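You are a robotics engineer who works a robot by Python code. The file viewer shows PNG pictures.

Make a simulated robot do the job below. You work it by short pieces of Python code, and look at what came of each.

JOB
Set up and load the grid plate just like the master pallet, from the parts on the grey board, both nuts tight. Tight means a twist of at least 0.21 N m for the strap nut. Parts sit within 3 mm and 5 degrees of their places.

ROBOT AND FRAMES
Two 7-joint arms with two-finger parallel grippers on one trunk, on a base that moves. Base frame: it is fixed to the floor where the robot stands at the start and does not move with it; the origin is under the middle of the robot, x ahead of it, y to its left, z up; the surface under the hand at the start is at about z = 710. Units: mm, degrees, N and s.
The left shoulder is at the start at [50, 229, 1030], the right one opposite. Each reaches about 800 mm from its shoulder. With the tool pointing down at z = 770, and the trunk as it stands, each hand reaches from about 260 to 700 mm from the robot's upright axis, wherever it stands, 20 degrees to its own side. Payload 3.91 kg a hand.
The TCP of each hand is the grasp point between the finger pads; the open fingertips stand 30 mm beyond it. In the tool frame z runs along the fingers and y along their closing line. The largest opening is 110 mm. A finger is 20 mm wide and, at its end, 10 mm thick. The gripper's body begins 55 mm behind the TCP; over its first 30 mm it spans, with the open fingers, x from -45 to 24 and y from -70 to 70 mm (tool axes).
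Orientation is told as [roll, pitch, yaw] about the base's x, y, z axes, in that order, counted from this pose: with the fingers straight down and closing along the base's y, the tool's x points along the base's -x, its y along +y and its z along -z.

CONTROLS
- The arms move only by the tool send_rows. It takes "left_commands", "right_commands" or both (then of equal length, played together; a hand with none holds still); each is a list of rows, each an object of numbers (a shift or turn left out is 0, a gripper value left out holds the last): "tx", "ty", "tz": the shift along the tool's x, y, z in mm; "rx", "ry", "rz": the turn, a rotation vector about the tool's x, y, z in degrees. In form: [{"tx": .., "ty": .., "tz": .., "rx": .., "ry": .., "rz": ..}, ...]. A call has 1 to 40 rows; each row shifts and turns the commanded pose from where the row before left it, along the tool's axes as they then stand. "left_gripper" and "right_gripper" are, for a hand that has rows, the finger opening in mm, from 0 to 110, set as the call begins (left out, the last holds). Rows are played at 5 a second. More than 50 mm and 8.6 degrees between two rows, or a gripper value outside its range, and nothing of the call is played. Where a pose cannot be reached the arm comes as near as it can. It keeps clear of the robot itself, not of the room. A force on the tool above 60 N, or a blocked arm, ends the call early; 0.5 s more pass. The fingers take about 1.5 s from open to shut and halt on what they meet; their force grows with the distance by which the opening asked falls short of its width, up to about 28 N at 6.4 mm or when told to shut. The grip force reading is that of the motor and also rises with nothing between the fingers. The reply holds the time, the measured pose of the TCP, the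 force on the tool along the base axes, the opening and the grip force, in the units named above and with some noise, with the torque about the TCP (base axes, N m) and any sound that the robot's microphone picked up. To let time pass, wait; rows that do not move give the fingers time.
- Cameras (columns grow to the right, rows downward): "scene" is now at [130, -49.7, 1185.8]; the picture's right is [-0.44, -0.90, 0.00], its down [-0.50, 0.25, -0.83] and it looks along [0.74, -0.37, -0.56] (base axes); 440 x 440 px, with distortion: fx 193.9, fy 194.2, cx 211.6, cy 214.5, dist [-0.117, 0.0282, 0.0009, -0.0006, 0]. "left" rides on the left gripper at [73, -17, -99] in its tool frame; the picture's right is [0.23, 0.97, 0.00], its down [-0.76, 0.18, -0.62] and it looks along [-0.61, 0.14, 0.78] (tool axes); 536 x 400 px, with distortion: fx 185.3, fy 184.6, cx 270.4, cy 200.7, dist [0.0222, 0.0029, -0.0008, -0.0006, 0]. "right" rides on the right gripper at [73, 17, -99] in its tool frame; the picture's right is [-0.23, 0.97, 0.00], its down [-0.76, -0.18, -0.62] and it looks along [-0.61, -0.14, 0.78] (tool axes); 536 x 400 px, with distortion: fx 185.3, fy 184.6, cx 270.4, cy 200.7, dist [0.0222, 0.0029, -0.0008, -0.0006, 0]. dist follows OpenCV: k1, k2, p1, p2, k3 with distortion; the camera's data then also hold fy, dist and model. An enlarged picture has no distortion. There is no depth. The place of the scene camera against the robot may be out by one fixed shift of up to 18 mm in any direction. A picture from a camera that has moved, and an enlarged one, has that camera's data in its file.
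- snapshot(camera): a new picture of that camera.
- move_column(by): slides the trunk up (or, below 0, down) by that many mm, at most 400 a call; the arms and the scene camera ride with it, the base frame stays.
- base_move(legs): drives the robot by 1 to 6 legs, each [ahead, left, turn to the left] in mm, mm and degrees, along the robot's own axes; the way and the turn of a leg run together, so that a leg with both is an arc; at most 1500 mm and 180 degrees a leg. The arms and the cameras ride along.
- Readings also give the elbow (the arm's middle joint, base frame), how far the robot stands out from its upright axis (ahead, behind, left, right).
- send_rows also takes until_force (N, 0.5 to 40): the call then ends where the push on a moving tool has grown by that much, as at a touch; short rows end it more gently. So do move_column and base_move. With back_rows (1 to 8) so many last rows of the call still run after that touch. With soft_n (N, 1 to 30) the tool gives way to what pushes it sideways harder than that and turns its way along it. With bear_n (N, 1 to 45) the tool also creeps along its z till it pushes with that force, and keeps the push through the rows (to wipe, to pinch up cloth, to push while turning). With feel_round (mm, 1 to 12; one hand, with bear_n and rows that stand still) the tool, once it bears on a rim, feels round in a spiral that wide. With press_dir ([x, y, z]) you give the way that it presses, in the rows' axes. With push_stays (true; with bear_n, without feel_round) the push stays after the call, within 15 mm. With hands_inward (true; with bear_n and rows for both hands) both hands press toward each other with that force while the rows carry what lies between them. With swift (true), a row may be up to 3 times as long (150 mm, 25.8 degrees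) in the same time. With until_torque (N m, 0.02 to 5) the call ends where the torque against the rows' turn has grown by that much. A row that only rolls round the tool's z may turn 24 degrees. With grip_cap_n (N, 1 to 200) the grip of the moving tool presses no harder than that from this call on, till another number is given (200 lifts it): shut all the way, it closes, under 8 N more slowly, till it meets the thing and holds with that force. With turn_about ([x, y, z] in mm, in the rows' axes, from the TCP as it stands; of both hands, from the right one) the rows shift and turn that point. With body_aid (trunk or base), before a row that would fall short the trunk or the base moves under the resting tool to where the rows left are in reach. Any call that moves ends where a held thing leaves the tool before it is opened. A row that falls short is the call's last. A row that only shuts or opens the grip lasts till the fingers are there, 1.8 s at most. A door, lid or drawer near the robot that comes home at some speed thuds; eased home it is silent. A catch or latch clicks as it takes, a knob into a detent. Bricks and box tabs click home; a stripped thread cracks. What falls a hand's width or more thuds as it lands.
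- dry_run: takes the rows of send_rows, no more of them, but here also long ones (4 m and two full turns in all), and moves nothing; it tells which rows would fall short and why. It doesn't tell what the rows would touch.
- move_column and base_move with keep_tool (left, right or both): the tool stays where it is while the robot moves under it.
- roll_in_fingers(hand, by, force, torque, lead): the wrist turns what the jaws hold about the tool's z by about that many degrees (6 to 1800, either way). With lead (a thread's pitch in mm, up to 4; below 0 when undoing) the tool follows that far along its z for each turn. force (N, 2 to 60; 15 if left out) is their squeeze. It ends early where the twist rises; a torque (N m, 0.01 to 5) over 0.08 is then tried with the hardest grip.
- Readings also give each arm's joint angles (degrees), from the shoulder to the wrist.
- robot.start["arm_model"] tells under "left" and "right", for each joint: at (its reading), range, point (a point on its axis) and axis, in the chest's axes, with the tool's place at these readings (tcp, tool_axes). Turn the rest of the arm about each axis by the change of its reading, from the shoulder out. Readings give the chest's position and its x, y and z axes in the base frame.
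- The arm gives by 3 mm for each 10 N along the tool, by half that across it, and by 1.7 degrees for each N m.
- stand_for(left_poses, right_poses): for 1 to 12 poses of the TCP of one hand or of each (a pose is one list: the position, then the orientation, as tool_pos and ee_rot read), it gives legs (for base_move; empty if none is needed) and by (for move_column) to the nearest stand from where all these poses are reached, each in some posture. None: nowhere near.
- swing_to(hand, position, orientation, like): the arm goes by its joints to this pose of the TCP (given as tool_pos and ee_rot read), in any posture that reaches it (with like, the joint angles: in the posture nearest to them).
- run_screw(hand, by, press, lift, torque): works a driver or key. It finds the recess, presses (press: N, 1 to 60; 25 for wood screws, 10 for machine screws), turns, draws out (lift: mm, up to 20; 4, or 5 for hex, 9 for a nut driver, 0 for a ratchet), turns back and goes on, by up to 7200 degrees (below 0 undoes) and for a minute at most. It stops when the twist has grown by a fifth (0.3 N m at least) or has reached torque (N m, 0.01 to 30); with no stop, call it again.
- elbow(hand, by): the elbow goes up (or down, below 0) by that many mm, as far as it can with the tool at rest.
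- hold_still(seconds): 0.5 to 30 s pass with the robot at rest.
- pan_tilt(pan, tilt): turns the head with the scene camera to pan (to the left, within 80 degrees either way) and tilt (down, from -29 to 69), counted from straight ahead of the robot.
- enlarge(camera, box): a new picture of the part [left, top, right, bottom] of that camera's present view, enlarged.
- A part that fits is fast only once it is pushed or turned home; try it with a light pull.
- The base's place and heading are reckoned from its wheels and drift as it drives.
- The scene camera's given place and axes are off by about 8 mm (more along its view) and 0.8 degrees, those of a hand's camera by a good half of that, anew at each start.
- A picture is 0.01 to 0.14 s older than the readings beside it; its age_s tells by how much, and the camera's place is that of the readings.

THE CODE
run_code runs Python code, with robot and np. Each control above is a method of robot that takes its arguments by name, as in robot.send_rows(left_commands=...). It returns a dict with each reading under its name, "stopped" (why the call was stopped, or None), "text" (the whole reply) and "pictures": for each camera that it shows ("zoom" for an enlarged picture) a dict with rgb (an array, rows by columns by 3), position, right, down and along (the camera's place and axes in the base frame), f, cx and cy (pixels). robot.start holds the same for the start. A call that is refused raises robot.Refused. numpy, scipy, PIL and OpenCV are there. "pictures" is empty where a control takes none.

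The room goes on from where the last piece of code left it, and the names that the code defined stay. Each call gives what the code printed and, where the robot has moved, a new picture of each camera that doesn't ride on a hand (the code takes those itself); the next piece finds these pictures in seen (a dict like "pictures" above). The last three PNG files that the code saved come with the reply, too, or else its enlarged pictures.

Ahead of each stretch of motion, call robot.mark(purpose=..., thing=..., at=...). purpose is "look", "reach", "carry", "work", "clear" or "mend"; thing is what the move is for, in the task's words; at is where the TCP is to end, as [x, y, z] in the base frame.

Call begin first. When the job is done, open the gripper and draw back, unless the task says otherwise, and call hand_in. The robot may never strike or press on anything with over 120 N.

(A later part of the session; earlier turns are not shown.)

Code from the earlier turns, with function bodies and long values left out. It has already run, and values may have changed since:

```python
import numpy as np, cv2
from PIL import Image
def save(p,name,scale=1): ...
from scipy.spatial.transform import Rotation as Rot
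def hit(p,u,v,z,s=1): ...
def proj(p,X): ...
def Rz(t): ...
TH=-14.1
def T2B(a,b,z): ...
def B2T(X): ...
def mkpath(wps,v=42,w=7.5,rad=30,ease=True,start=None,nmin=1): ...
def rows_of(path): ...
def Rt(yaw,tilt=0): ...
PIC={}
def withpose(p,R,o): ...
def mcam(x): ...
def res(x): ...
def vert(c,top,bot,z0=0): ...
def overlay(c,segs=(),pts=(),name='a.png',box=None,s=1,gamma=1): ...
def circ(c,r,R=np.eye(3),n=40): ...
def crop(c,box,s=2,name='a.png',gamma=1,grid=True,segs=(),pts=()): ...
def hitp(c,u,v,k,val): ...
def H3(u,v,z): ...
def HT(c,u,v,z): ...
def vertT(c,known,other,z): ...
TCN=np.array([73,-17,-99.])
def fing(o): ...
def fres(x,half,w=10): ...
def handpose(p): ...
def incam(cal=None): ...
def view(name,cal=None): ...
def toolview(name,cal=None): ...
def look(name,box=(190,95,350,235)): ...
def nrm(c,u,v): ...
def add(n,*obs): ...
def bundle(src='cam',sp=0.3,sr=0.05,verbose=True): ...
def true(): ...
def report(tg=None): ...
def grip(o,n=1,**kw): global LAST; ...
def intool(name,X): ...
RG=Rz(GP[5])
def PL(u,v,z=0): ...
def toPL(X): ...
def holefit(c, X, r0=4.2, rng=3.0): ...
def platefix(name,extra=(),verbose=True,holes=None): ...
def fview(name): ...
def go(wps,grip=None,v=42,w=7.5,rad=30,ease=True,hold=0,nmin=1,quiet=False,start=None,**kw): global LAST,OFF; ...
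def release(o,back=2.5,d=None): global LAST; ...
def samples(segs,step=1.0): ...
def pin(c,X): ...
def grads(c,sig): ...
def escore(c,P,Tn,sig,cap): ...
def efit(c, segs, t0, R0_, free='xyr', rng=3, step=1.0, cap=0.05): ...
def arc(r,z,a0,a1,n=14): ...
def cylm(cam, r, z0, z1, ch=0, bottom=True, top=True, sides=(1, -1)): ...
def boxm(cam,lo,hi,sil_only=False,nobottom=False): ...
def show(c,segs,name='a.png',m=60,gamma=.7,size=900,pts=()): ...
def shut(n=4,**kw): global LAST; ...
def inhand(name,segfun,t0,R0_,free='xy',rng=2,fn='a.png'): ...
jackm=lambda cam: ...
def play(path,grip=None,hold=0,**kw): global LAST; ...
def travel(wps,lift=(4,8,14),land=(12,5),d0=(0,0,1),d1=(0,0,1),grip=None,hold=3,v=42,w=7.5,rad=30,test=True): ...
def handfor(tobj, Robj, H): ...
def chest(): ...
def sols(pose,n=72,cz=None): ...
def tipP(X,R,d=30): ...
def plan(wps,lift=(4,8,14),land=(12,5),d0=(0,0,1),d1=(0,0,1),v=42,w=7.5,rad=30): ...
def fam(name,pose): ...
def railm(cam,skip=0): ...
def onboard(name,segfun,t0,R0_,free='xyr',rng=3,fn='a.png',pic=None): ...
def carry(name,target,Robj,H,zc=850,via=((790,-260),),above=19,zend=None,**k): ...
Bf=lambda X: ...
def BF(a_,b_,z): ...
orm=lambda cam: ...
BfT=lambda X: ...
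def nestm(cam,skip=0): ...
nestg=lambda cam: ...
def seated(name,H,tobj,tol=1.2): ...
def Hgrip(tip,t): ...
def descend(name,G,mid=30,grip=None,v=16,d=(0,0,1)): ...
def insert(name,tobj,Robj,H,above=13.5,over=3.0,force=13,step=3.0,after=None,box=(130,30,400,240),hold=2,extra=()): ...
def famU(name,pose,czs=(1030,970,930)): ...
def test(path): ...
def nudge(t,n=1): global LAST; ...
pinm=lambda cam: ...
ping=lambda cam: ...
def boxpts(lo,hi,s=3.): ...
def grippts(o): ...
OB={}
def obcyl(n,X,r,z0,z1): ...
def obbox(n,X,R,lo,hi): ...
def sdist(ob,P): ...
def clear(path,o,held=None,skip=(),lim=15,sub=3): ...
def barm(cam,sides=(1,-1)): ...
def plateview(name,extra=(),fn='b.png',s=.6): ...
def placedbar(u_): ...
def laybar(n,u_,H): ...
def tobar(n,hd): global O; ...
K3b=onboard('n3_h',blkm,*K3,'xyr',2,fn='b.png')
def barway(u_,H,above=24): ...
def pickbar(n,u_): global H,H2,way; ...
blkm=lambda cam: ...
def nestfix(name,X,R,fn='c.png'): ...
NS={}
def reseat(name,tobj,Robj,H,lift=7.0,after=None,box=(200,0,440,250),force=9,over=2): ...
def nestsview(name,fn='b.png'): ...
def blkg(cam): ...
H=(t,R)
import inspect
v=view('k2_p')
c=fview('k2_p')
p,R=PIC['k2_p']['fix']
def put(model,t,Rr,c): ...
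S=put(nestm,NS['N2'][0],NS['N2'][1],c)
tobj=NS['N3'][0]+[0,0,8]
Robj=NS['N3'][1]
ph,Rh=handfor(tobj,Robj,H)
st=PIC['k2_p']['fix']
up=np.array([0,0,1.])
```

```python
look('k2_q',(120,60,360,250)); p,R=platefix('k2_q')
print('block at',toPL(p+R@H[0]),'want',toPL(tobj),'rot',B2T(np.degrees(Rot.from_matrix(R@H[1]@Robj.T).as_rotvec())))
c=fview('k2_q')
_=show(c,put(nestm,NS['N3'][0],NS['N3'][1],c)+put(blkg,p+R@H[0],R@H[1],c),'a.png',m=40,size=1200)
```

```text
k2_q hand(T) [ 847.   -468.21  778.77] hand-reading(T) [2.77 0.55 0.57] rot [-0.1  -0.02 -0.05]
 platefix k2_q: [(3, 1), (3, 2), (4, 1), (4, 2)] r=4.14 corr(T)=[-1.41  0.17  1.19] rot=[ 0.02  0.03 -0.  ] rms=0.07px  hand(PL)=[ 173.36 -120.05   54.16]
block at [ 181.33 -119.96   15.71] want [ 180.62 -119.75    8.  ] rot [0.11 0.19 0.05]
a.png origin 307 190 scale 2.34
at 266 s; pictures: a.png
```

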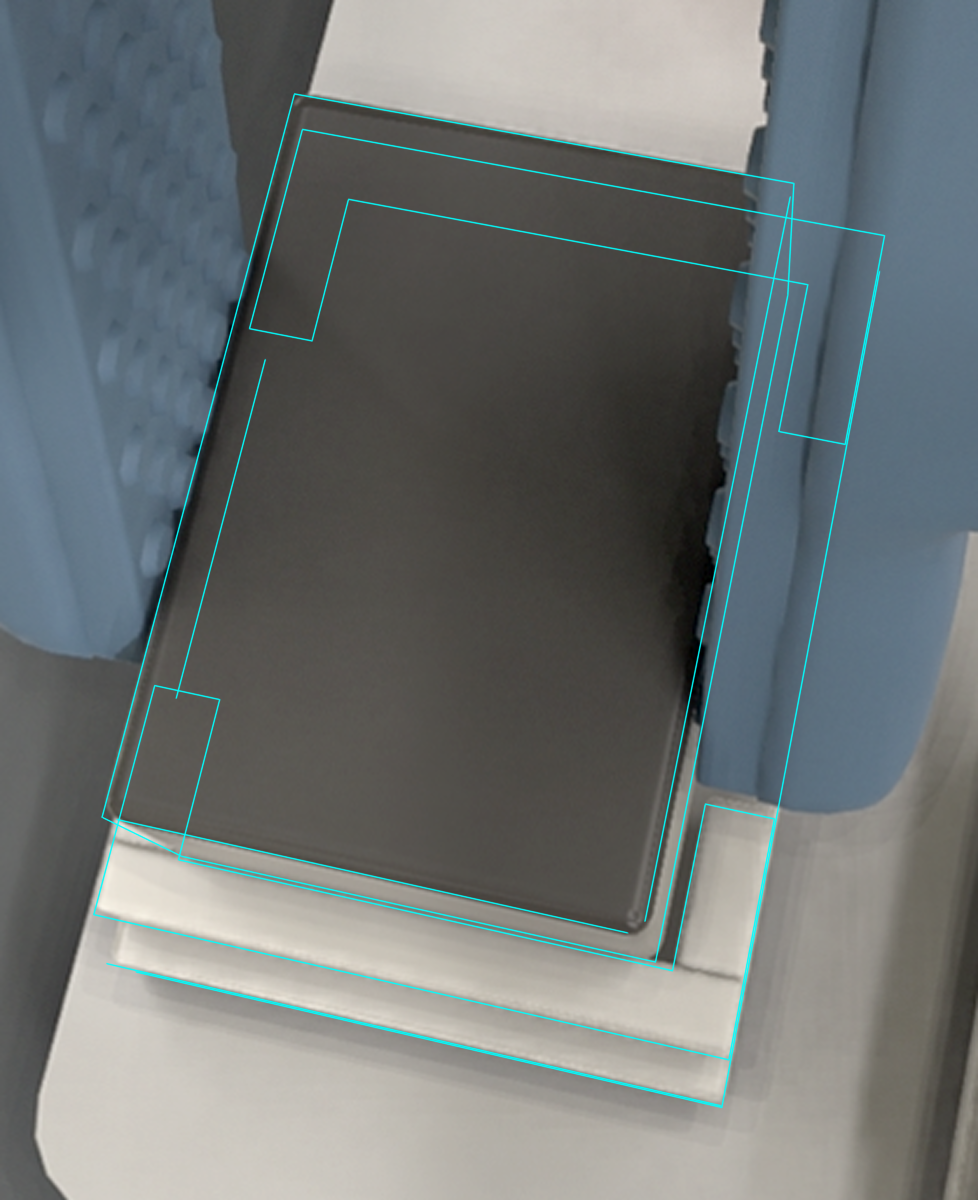

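```python
tobj2=tobj+(PL(-0.2,0.05,0)-PL(0,0,0))
reseat('k2_q',tobj2,Robj,H,lift=7.3,after='k2_r',box=(120,60,360,250))
p,R=PIC['k2_r']['fix']; c=fview('k2_r')
_=show(c,put(nestm,NS['N3'][0],NS['N3'][1],c)+put(blkg,p+R@H[0],R@H[1],c),'a.png',m=40,size=1000)
```

```text
t=268.4 at(T)=[ 844.45 -468.47  771.64] F(T)=[ 0.32 -0.44  2.1 ] Tq=[0.06, -0.03, -0.04] open=27.8 grip=27.9 q=[-55 132 -12  54 -36  49  61] Ez=1077
k2_r hand(T) [ 844.45 -468.47  771.64] hand-reading(T) [0.51 0.77 1.14] rot [-0.01  0.06  0.05]
 platefix k2_r: [(3, 1), (3, 2), (4, 1), (4, 2)] r=4.16 corr(T)=[0.56 0.01 0.62] rot=[ 0.01  0.01 -0.05] rms=0.07px  hand(PL)=[ 172.78 -120.47   46.45]
  object at [ 180.91 -120.59    8.04] wanted [ 180.42 -119.7     8.  ] rot err [-0.2  -0.04  0.06]
a.png origin 297 189 scale 1.93
at 268 s; pictures: scene, a.png
```

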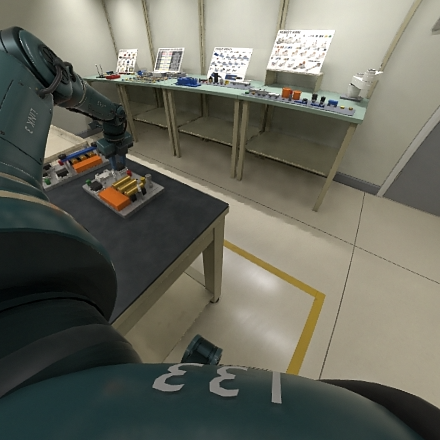

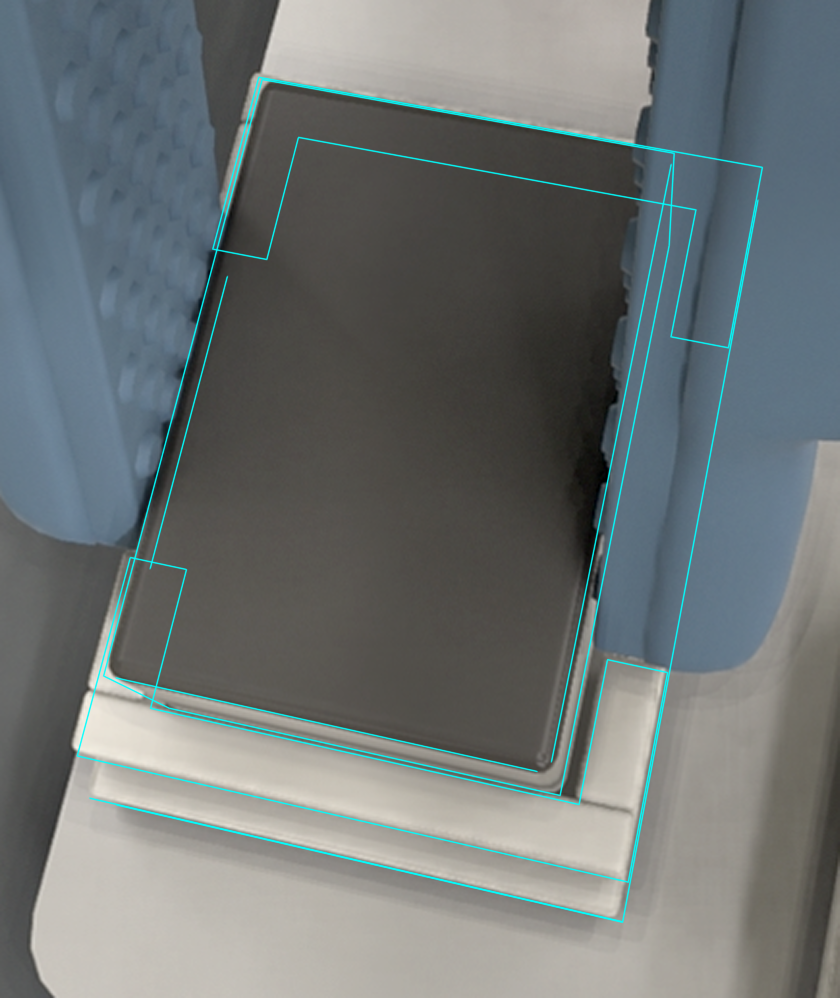

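```python
for n,fn in (('k2_h','a.png'),('k1_h','b.png'),('bar2_h','c.png')):
    c=view(n); print(n,c['rgb'].shape,B2T(c['position']),B2T(c['along']))
    save(c,fn,0.7)
```

```text
k2_h (1320, 1500, 3) [1001.25 -142.77  909.07] [-0.33  0.01 -0.95]
k1_h (1320, 1500, 3) [ 807.44 -188.09  891.49] [-0.16  0.6  -0.78]
bar2_h (1320, 1500, 3) [887.12 -88.97 812.61] [-0.15  0.98 -0.12]
at 268 s; pictures: a.png, b.png, c.png
```

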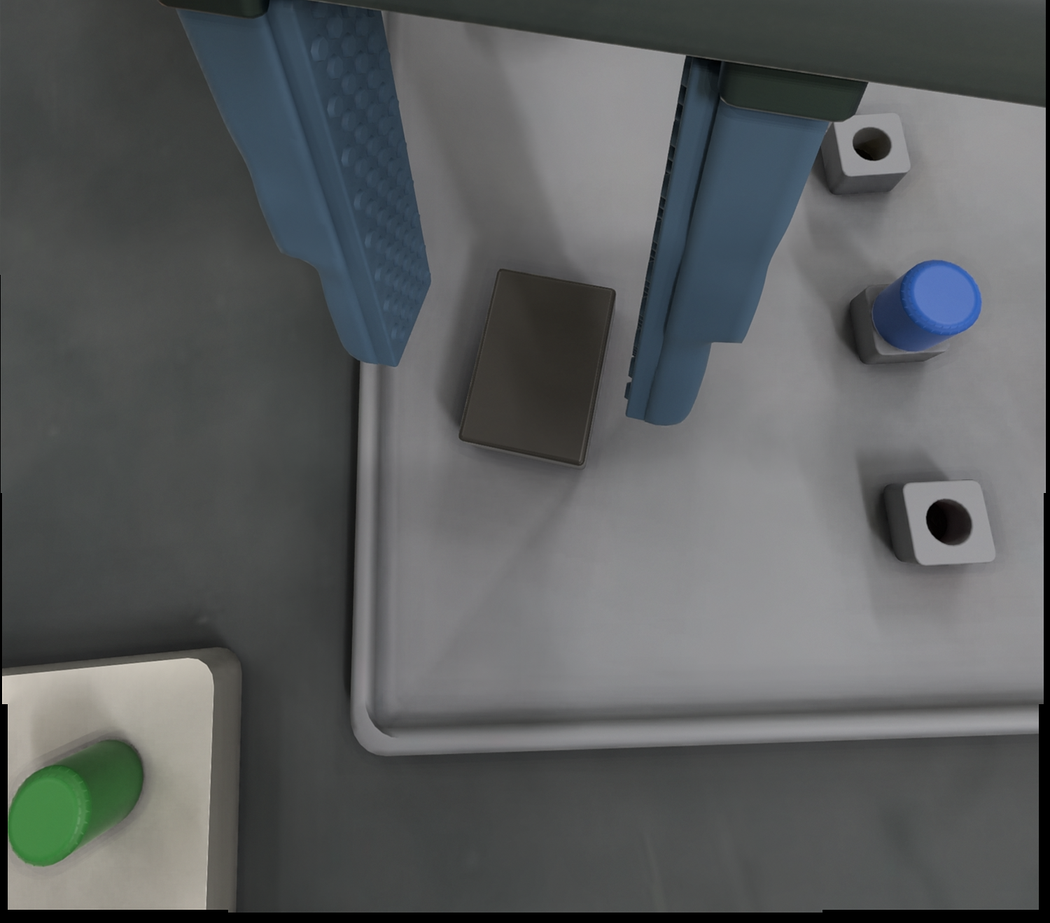

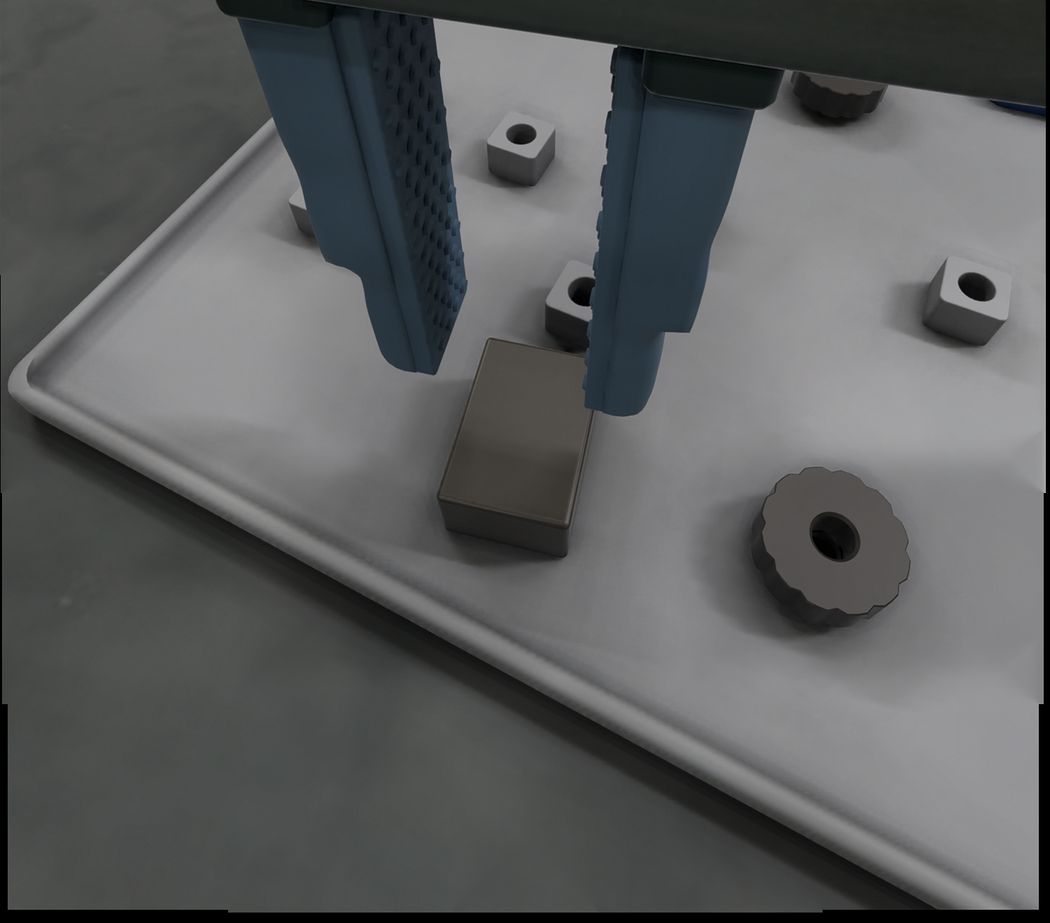

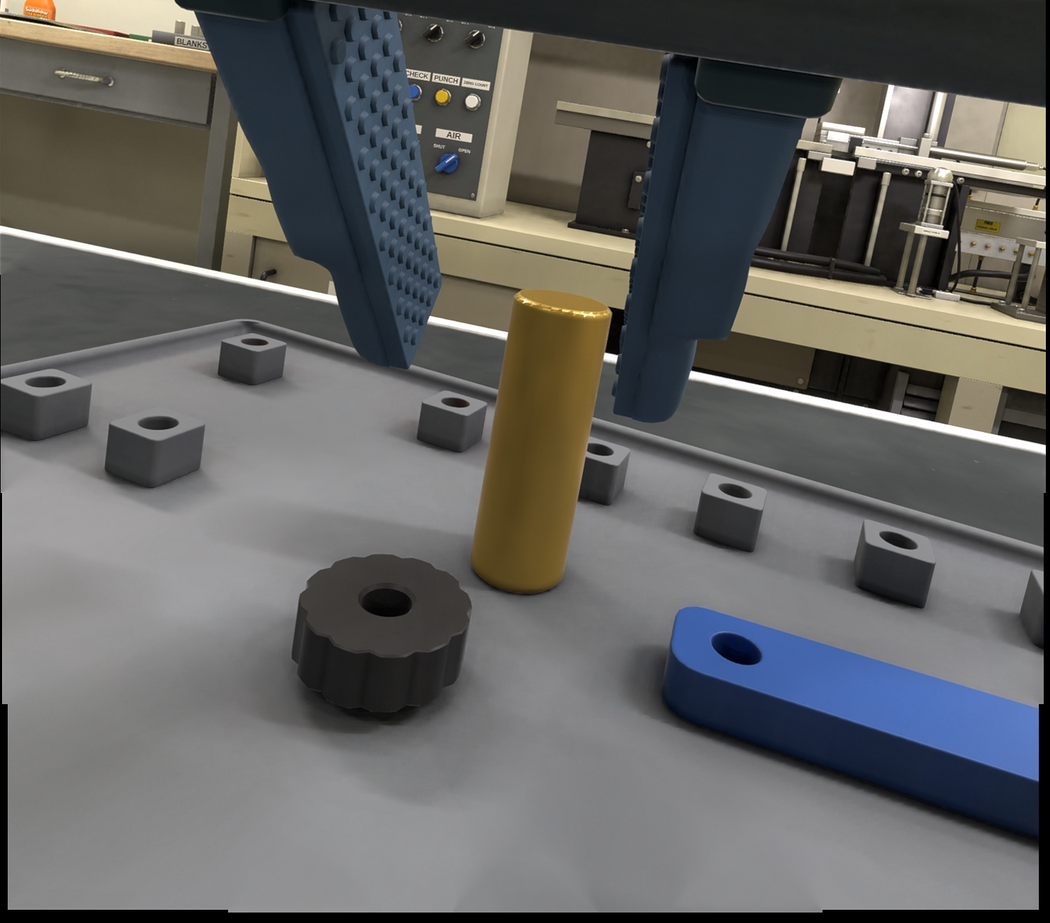

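```python
ST=(T2B(981,42,716.5),Rz(TH-11))
for t in (10,15,20,25):
    Hs=Hgrip([0,0,5],t)
    famU(f'pick{t}',handfor(ST[0],ST[1],Hs),(981,))
    famU(f'pickh{t}',handfor(ST[0]+[0,0,60],ST[1],Hs),(981,))
    famU(f'place{t}',handfor(PL(40,-60,34.6),RG,Hs),(981,))
    famU(f'placeh{t}',handfor(PL(40,-60,75),RG,Hs),(981,))
print([n for n in PIC if 'fix' in PIC[n]])
```

```text
pick10     | 981 D=603 m=25 [  78  113 -122   26  -46   67  -16]
pickh10    | 981 D=602 m=33 [  59  114 -113   27  -35   71  -17]
place10    | 981 D=444 m=40 [ -6 106  -9  94 -86  75  94]
placeh10   | 981 D=446 m=37 [ -3 110  -9  94 -81  77  92]
pick15     | 981 D=587 m=28 [  70  119 -118   40  -43   56  -12]
pickh15    | 981 D=585 m=29 [  42  118 -118   41  -11   57  -22]
place15    | 981 D=431 m=40 [ -7 107  -9  98  89 -74 -81]
placeh15   | 981 D=433 m=37 [ -3 109  -8  97 -87  78  97]
pick20     | 981 D=571 m=34 [ -32  100 -113   49   77   58  -55]
pickh20    | 981 D=568 m=27 [ -35  104 -120   51   82   67  -54]
place20    | 981 D=419 m=39 [ -9 106  -7 101  83 -76 -76]
placeh20   | 981 D=420 m=37 [ -4 110  -8 101  88 -78 -79]
pick25     | 981 D=556 m=34 [ -27  103 -113   57   80   52  -64]
pickh25    | 981 D=553 m=30 [ -36  107 -116   58   87   62  -62]
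place25    | 981 D=408 m=39 [-12 107  -5 104  78 -76 -71]
placeh25   | 981 D=408 m=35 [ -6 112  -7 104  83 -78 -74]
['green_p', 'green_p2', 'green_p3', 'jack_p', 'jack_p2', 'v1_p', 'v1_p2', 'v2_p', 'v2_p2', 'or_p', 'or_p2', 'or_p3', 'n2_p', 'n2_p2', 'n3_p', 'n3_p2', 'n3_p3', 'n1_p', 'n1_p2', 'ye_p', 'ye_p2', 're_p', 're_p2', 'b1_p', 'b1_p2', 'bar2_p', 'bar2_p2', 'bar3_p', 'bar3_p2', 'k1_p', 'k1_p2', 'k1_p3', 'k2_p', 'k2_q', 'k2_r']
at 268 s; pictures: none, as the robot has not moved
```

```python
def studm(cam): return cylm(cam,4,0,60.5,ch=0.5,bottom=False)
def vis(c,X):
    uv=proj(c,X)[0]; h,w=c['rgb'].shape[:2]; return 20<uv[0]<w-20 and 20<uv[1]<h-20 and (X-c['position'])@c['along']>0
tiles=[]
for nm,(u,v) in (('A',(-28,-60)),('B',(108,-60))):
    row=[]
    for n in PIC:
        if 'fix' not in PIC[n]: continue
        c=fview(n); X=PL(u,v,58)
        if not vis(c,X): continue
        tv=(X-PIC[n]['fix'][0])@PIC[n]['fix'][1]; d=tv-TCN
        if -d[0]/d[2]>1.05: continue
        uv=proj(c,X)[0]; k=c['f']/((X-c['position'])@c['along']); m=12*k
        im=overlay(c,put(studm,PL(u,v,0),RG,c),(),None,(uv[0]-m,uv[1]-m,uv[0]+m,uv[1]+m),240/(2*m),.8)
        t=np.zeros((240,240,3),np.uint8); im=im[:240,:240]; t[:im.shape[0],:im.shape[1]]=im
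        cv2.putText(t,nm+' '+n,(3,14),0,.5,(255,255,0),1); row.append(t)
    tiles+=row; print(nm,len(row))
while len(tiles)%6: tiles.append(np.zeros((240,240,3),np.uint8))
Image.fromarray(np.vstack([np.hstack(tiles[i:i+6]) for i in range(0,len(tiles),6)])).save('a.png')
def longrows(poses):
    return rows_of([true()]+list(poses))
p0,R_0=true()
for t in (10,15,20):
    Hs=Hgrip([0,0,5],t); G=handfor(ST[0],ST[1],Hs); P=handfor(PL(40,-60,34.6),RG,Hs); up=np.array([0,0,1.])
    seq=[(np.r_[p0[:2],822],R_0),(T2B(900,-250,822),Rt(175,-20)),(np.r_[G[0][:2],805],G[1]),G,(np.r_[G[0][:2],805],G[1]),(T2B(830,-230,835),Rt(175,-t)),(np.r_[P[0][:2],835],P[1]),P]
    print(t,robot.dry_run(left_commands=longrows(seq))['text'][:300])
```

```text
A 7
B 17
10 every row is in reach
15 every row is in reach
20 every row is in reach
at 268 s; pictures: scene, a.png
```

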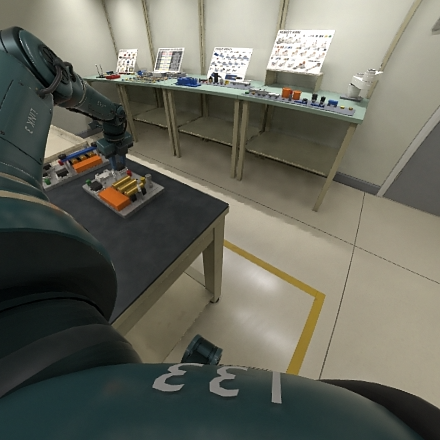

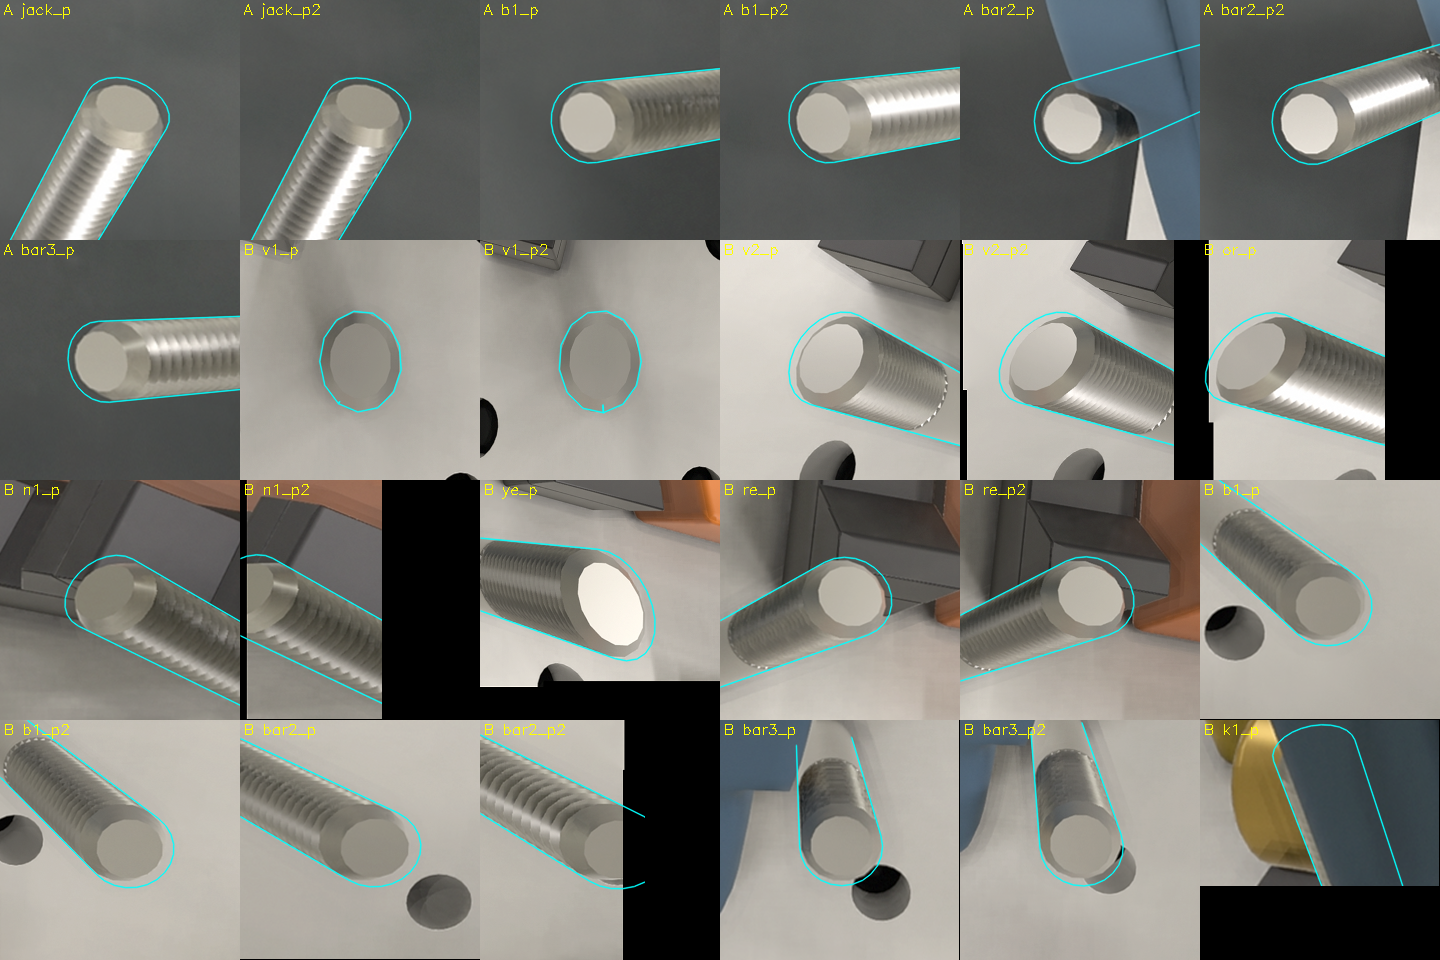

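```python
p,R=PIC['k2_r']['fix']; obbox('K2',p+R@H[0],NS['N3'][1],[-20,-14,0],[20,14,20])
Hs=Hgrip([0,0,4.4],15); G=handfor(ST[0],ST[1],Hs)
hov=(G[0]+[0,0,22],G[1])
p0,R_0=true()
wps=[(np.r_[p0[:2],812],R_0),(T2B(900,-280,818),Rt(176,-19)),(T2B(965,-40,805),Rt(170,-16)),(np.r_[G[0][:2],795],G[1]),hov]
path=plan(wps,land=(8,4)); 
cl=clear(path[3:],36); ok=test(path)
if ok and cl>3:
    robot.mark(purpose='clear',thing='second black block',at=(p0+[0,0,30]).tolist())
    release(36)
    robot.mark(purpose='reach',thing='blue strap',at=G[0].tolist())
    travel(wps,land=(8,4))
    c=look('st_h',(130,0,400,270)); save(c,'a.png',0.7)
```

```text
clearances: [('fingers', 'K2', np.float64(12.8), 0), ('fingers', 'strap', np.float64(14.2), 17), ('fingers', 'blk3', np.float64(14.9), 17)]
20 every row is in reach
t=269.1 at(T)=[ 844.2  -468.28  771.73] F(T)=[-0.29 -0.07  0.  ] Tq=[0.03, 0.01, -0.02] open=35.7 grip=0.0 q=[-55 132 -13  54 -36  48  61] Ez=1079
t=273.8 at(T)=[972.31  43.59 773.81] F(T)=[ 0.41  0.   -0.3 ] Tq=[0.02, -0.02, -0.04] open=35.7 grip=0.0 q=[  56  119 -118   42  -28   54  -16] Ez=1048
   err(T)=[-1.07  0.11  1.93] rot=[-0.07 -0.22 -0.12]
st_h hand(T) [972.31  43.59 773.8 ] hand-reading(T) [ 0.35 -0.83 -0.3 ] rot [-0.12  0.03  0.05]
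at 274 s; pictures: scene, a.png
```

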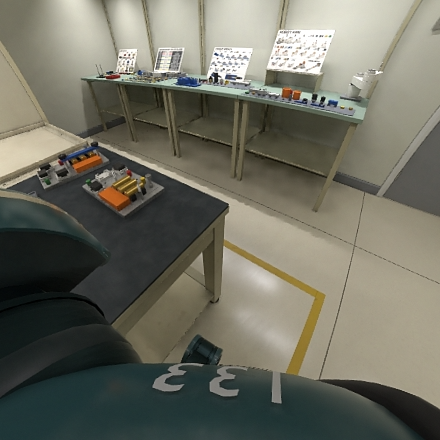

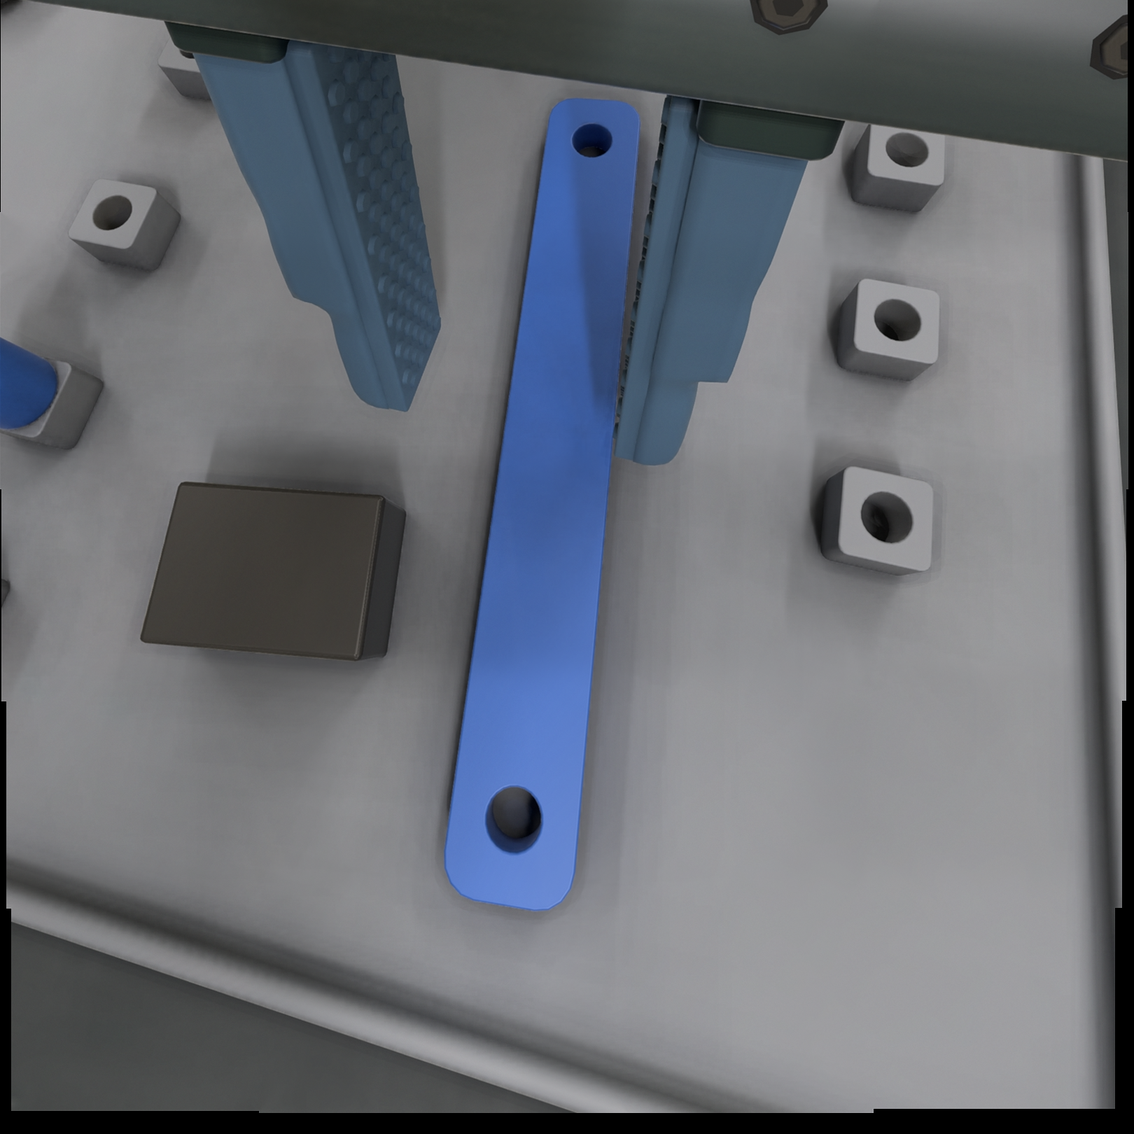

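```python
SP=dict(w=11,L=80,r=4.75,h=10)
def strapm(cam,near=True):
    w,L,r,h=SP['w'],SP['L'],SP['r'],SP['h']
    S=[[[-L+6,w,h],[L-6,w,h]],[[-L+6,-w,h],[L-6,-w,h]],[[L,-w+6,h],[L,w-6,h]],circ([68,0,h],r)]
    if near: S+=[[[-L,-w+6,h],[-L,w-6,h]],circ([-68,0,h],r)]
    return S
c=view('st_h')
# first guess from the hole centres
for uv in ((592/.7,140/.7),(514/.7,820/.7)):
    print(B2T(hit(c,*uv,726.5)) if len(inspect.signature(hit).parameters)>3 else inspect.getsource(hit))
def holes(cam): return [circ([68,0,SP['h']],SP['r']),circ([-68,0,SP['h']],SP['r'])]
A_=hit(c,592/.7,140/.7,726.5);B_=hit(c,514/.7,820/.7,726.5); d=B_-A_; print(np.linalg.norm(d))
t0=(A_+B_)/2-[0,0,10]; R0_=Rz(np.degrees(np.arctan2(d[1],d[0])))
for r in (4.5,4.75,5,5.25):
    SP['r']=r; t,R,S=efit(c,holes(None),t0,R0_,'xyzr',1); print(r,B2T(t))
_=show(c,S,'a.png',size=1300)
```

```text
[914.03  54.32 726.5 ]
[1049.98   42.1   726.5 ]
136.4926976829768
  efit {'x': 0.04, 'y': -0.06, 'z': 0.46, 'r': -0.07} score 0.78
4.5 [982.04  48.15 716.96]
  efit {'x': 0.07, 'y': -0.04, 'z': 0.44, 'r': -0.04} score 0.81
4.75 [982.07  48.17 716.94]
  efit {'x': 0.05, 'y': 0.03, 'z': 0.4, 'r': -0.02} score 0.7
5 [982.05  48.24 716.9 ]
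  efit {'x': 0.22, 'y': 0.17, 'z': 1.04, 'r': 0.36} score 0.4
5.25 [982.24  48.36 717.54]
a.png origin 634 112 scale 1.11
at 274 s; pictures: a.png
```

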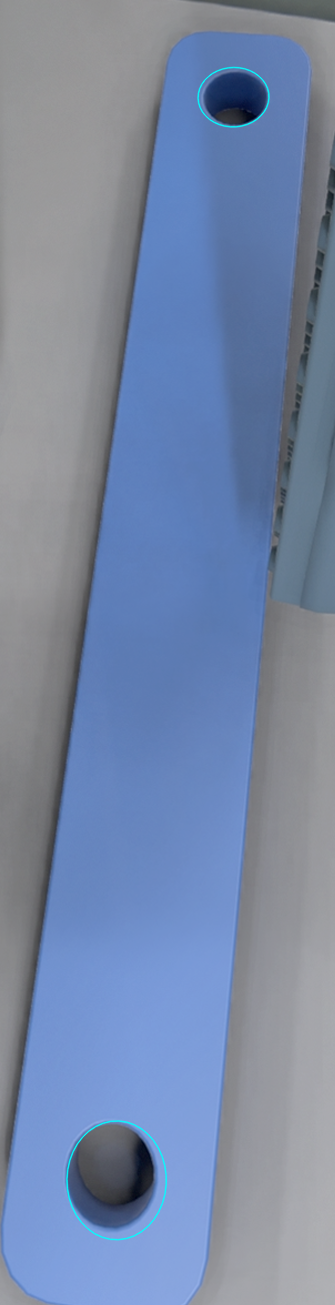

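```python
SP['r']=4.65
t,R,S=efit(c,holes(None),t0,R0_,'xyzr',1); STh=(t,R); print(B2T(t),np.degrees(np.arctan2(R[1,0],R[0,0]))-TH)
def sc(segs,t,R,sig=1.2):
    P,Tn=samples(segs,1.0); return escore(c,P@R.T+t,Tn@R.T,sig,.05)
for w in np.arange(10,12.1,.25): print('w',w,round(sc([[[-70,w,10],[70,w,10]]],t,R),2),round(sc([[[-70,-w,10],[70,-w,10]]],t,R),2))
for L in np.arange(78,82.1,.5): print('L',L,round(sc([[[L,-5,10],[L,5,10]]],t,R),2),round(sc([[[-L,-5,10],[-L,5,10]]],t,R),2))
for z in np.arange(-2,3.1,.5): print('z',z,round(sc([arc(4.6,z,-40,40)+[68,0,0]],t,R),2),round(sc([arc(4.6,z,140,220)+[-68,0,0]],t,R),2))
S=put(strapm,t,R,c)+[circ([68,0,0],4.6)@R.T+t,circ([-68,0,0],4.6)@R.T+t]
uv=proj(c,t+R@[68,0,10])[0]; crop(c,(uv[0]-150,uv[1]-150,uv[0]+150,uv[1]+170),2.5,'a.png',segs=S)
uv=proj(c,t+R@[-68,0,10])[0]; crop(c,(uv[0]-100,uv[1]-100,uv[0]+100,uv[1]+100),3.5,'b.png',segs=S)
K3c=onboard('st_h',lambda cam: boxm(cam,[-19.75,-13.75,0.25],[19.75,13.75,19.75]),K3b[0],K3b[1],'xyzr',4,'c.png')
```

```text
efit {'x': 0.08, 'y': -0.03, 'z': 0.47, 'r': -0.04} score 0.82
[982.08  48.17 716.97] -5.1778866417906695
w 10.0 0.07 0.04
w 10.25 0.15 0.17
w 10.5 0.34 0.52
w 10.75 0.6 0.75
w 11.0 0.65 0.79
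w 11.25 0.51 0.56
w 11.5 0.21 0.6
w 11.75 0.18 0.65
w 12.0 0.19 0.57
L 78.0 0.01 0.03
L 78.5 0.02 0.02
L 79.0 0.02 0.1
L 79.5 0.49 0.52
L 80.0 0.5 0.61
L 80.5 0.08 0.27
L 81.0 0.14 0.07
L 81.5 0.18 0.06
L 82.0 0.06 0.12
z -2.0 0.41 0.56
z -1.5 0.45 0.56
z -1.0 0.51 0.52
z -0.5 0.6 0.48
z 0.0 0.66 0.6
z 0.5 0.66 0.7
z 1.0 0.65 0.63
z 1.5 0.66 0.4
z 2.0 0.64 0.46
z 2.5 0.6 0.49
z 3.0 0.55 0.5
a.png origin 583 1021 scale 2.5
b.png origin 746 100 scale 3.5
  efit {'x': -0.33, 'y': 1.56, 'z': 0.19, 'r': -0.46} score 0.69
c.png origin 137 629 scale 1.79
  at(T) [1011.7    -3.97  716.69] yaw 87.59
at 274 s; pictures: a.png, b.png, c.png
```

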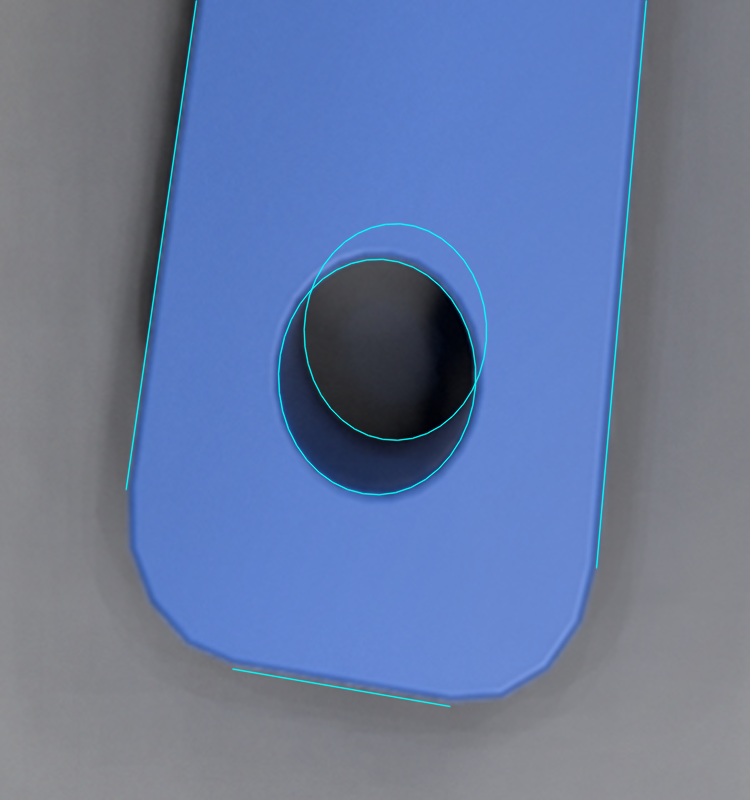

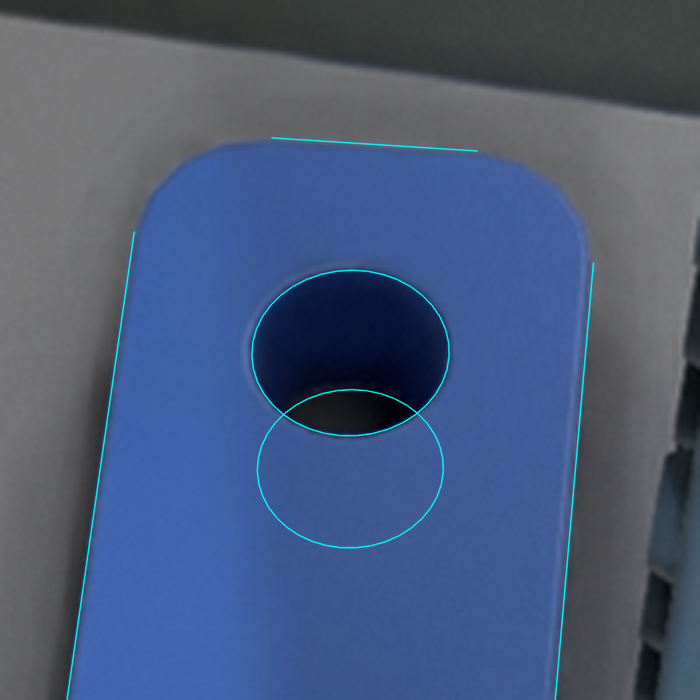

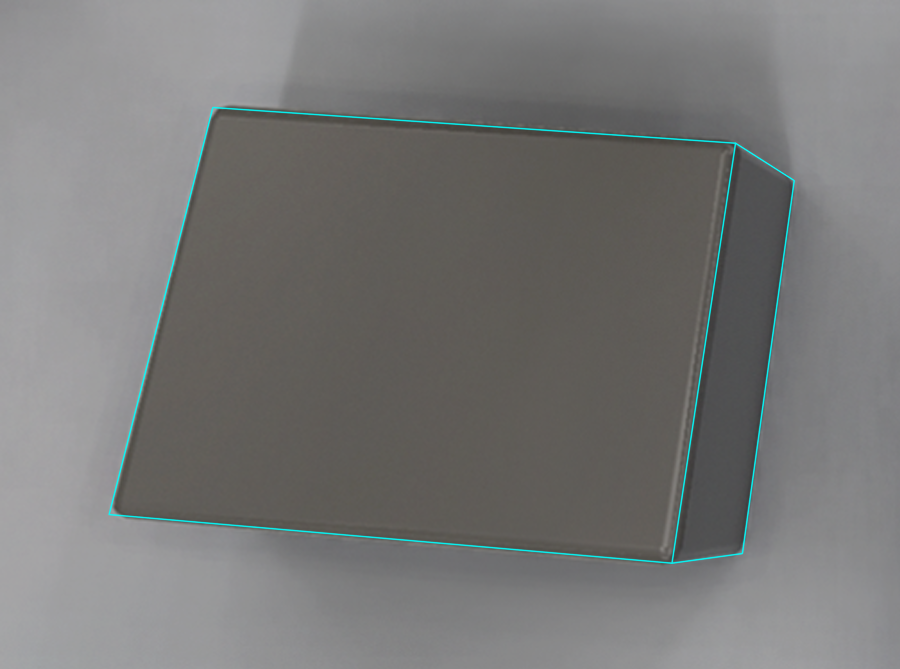

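```python
SP.update(w=10.9,L=79.8,r=4.62)
ST=STh; obbox('strap',ST[0],ST[1],[-80,-11,0],[80,11,10]); obbox('blk3',K3c[0],K3c[1],[-20,-14,0],[20,14,20])
Hs=Hgrip([0,0,4.6],15); G=handfor(ST[0],ST[1],Hs)
st=handpose(PIC['st_h'])
cl=clear(mkpath([(G[0]+[0,0,12],G[1]),G],16,7.5,8,True,start=st),36,skip=('board',))
robot.mark(purpose='reach',thing='blue strap',at=G[0].tolist())
if cl>2 and descend('st_h',G,mid=12):
    c=look('st_0',(130,0,400,270))
    t,R=onboard('st_0',lambda cam:strapm(cam,False),ST[0],ST[1],'xyzr',2,'a.png')
    ph,Rh=handpose(PIC['st_0']); print('in tool',Rh.T@(t-ph),'plan',Hs[0],np.degrees(Rot.from_matrix(Hs[1].T@Rh.T@R).as_rotvec()))
    save(c,'b.png',.6)
```

```text
clearances: [('fingers', 'strap', np.float64(6.1), 1), ('fingers', 'blk3', np.float64(9.6), 3)]
t=274.8 at(T)=[976.74  49.13 751.21] F(T)=[-0.46  0.19 -0.2 ] Tq=[0.0, -0.02, -0.01] open=35.7 grip=0.1 q=[  59  116 -124   40  -27   52  -11] Ez=1032
   err(T)=[2.39 0.26 0.66] rot=[ 0.19 -0.04  0.02]
st_0 hand(T) [976.74  49.12 751.21] hand-reading(T) [2.21 0.14 1.01] rot [-0.1   0.01  0.07]
  efit {'x': 1.68, 'y': 0.82, 'z': 0.12, 'r': -0.02} score 0.59
a.png origin 408 2 scale 0.65
  at(T) [983.83  48.84 717.1 ] yaw -5.2
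in tool [-2.   -0.23 34.78] plan [-1.19  0.   34.44] [-0.19  0.02 -0.04]
at 275 s; pictures: scene, a.png, b.png
```

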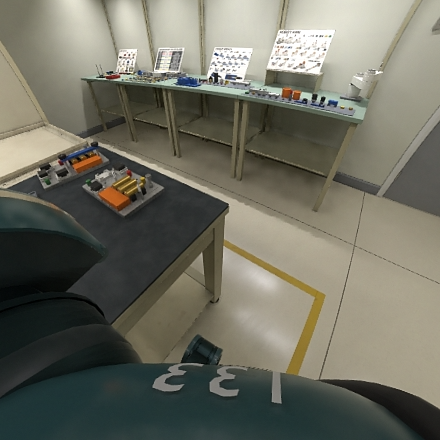

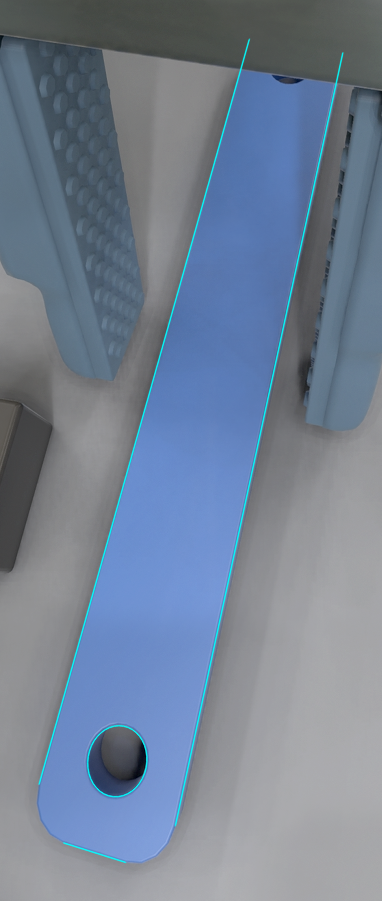

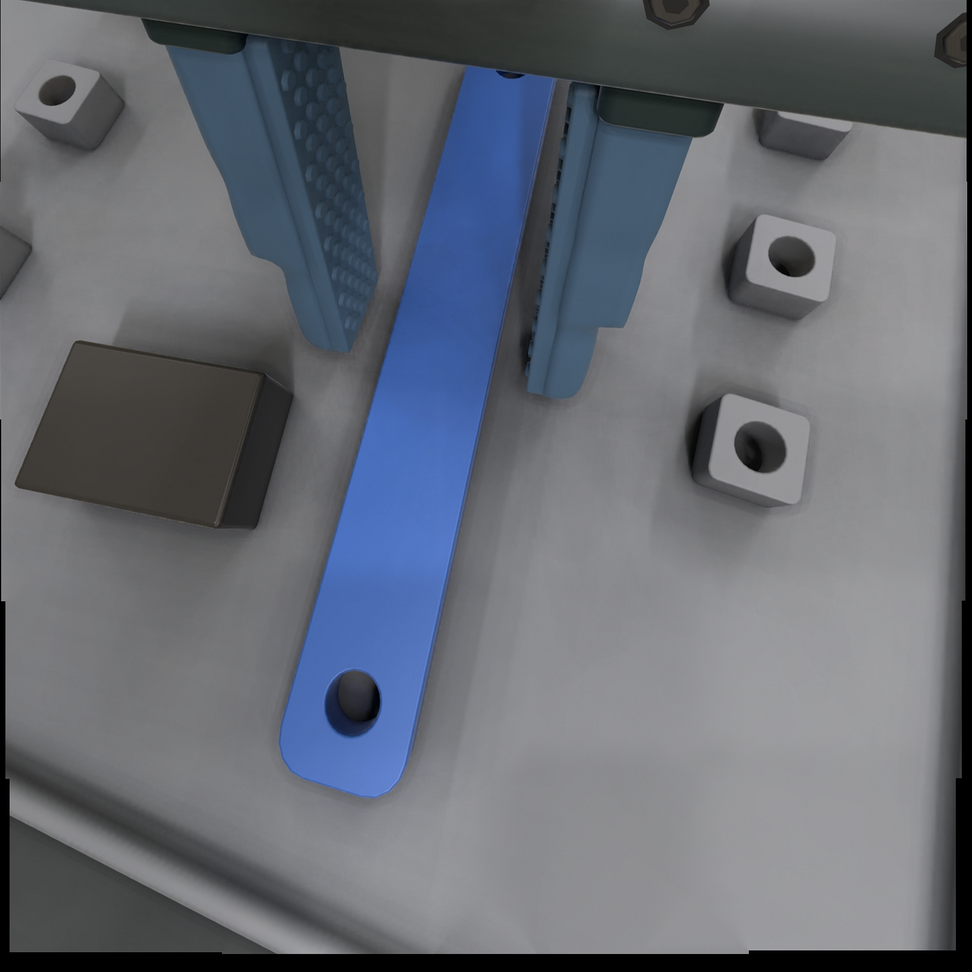

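```python
H0=(Rh.T@(t-ph),Rh.T@R)
shut()
def strapg(cam):
    w,L,r,h=SP['w'],SP['L'],SP['r'],SP['h']
    return [[[15,w,h],[L-6,w,h]],[[15,-w,h],[L-6,-w,h]],[[-60,-w,h],[-20,-w,h]],[[L,-w+6,h],[L,w-6,h]],circ([68,0,h],r),arc(r,h,-35,35)+[-68,0,0]]
c=look('st_g',(130,0,400,270))
H=inhand('st_g',strapg,H0[0],H0[1],'xyr',1,'a.png')
held=boxpts([-80,-11,0],[80,11,10],5)@H[1].T+H[0]
tS=PL(40,-60,34.6); hov=handfor(PL(40,-60,69),RG,H)
p0,R_0=true()
wps=[(np.r_[p0[:2],800],R_0),(T2B(860,-130,825),Rt(177,-15)),(T2B(740,-340,842),hov[1]),(np.r_[hov[0][:2],844],hov[1]),hov]
path=plan(wps,land=(6,3),v=38)
cl=clear(path[3:],22,held,skip=('strap',)); ok=test(path); print(B2T(hov[0]))
```

```text
t=276.2 at(T)=[976.74  49.25 751.3 ] F(T)=[ 0.02  0.32 -0.8 ] Tq=[0.03, -0.04, 0.0] open=21.2 grip=28.0 q=[  59  116 -124   40  -27   52  -11] Ez=1032
st_g hand(T) [976.74  49.25 751.29] hand-reading(T) [2.23 0.17 0.99] rot [-0.1   0.    0.05]
  efit {'x': 0.33, 'y': -0.3, 'r': 0.01} score 0.67
a.png origin 404 62 scale 0.68
  in hand [-1.68  0.07 34.87] rot [-0.   -0.    0.01]
  clearances: [('held', 'studB', np.float64(8.5), 19), ('held', 'studA', np.float64(8.5), 19)]
22 every row is in reach
[ 704.72 -408.26  828.91]
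at 276 s; pictures: scene, a.png
```

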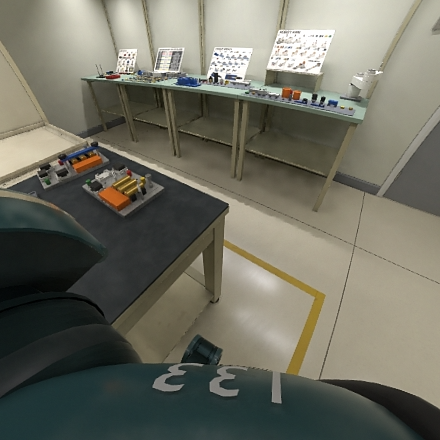

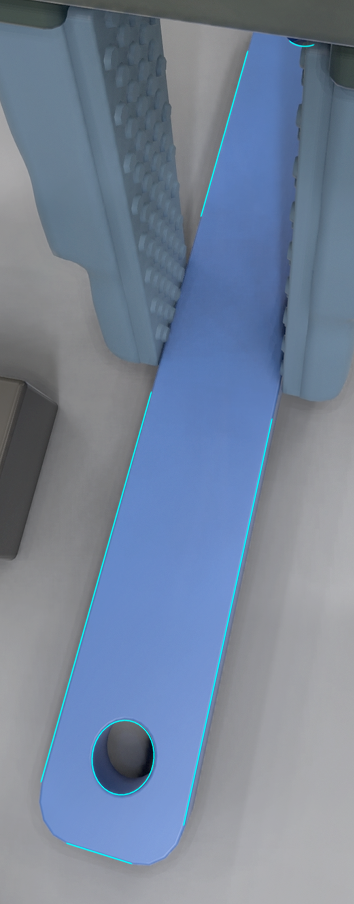

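```python
robot.mark(purpose='carry',thing='blue strap onto the two studs',at=handfor(tS,RG,H)[0].tolist())
travel(wps,land=(6,3),v=38)
OB.pop('strap')
c=look('st_p',(130,0,400,270)); p,R=platefix('st_p')
H1=inhand('st_p',strapg,H[0],H[1],'xyzrp',0,'a.png')
for Hx in (H,H1):
    for s in (68,-68): print('hole',s,toPL(p+R@(Hx[0]+Hx[1]@[s,0,0])))
save(c,'b.png',.7)
```

```text
t=281.3 at(T)=[ 705.69 -410.16  829.98] F(T)=[ 0.73  0.8  -1.6 ] Tq=[0.0, 0.02, 0.02] open=21.2 grip=28.5 q=[-17 134 -21  97 -60  52  89] Ez=1176
   err(T)=[ 0.97 -1.9   1.07] rot=[0.24 0.31 0.3 ]
st_p hand(T) [ 705.69 -410.16  829.98] hand-reading(T) [ 1.35 -0.4   1.38] rot [0.07 0.08 0.12]
 platefix st_p: [(2, 3), (3, 1), (4, 1), (4, 2)] r=4.17 corr(T)=[-0.89  0.18  0.01] rot=[-0.01  0.01  0.05] rms=0.13px  hand(PL)=[ 32.66 -61.76 104.19]
  efit {'x': -0.22, 'y': 0.14, 'z': 0.49, 'r': 0.15, 'p': -0.39} score 0.73
a.png origin 405 60 scale 0.68
  in hand [-1.77 -0.07 34.34] rot [ 0.   -0.39  0.15]
hole 68 [107.88 -61.12  69.65]
hole -68 [-28.11 -61.94  70.42]
hole 68 [107.66 -60.81  70.61]
hole -68 [-28.33 -61.98  70.44]
at 281 s; pictures: scene, a.png, b.png
```

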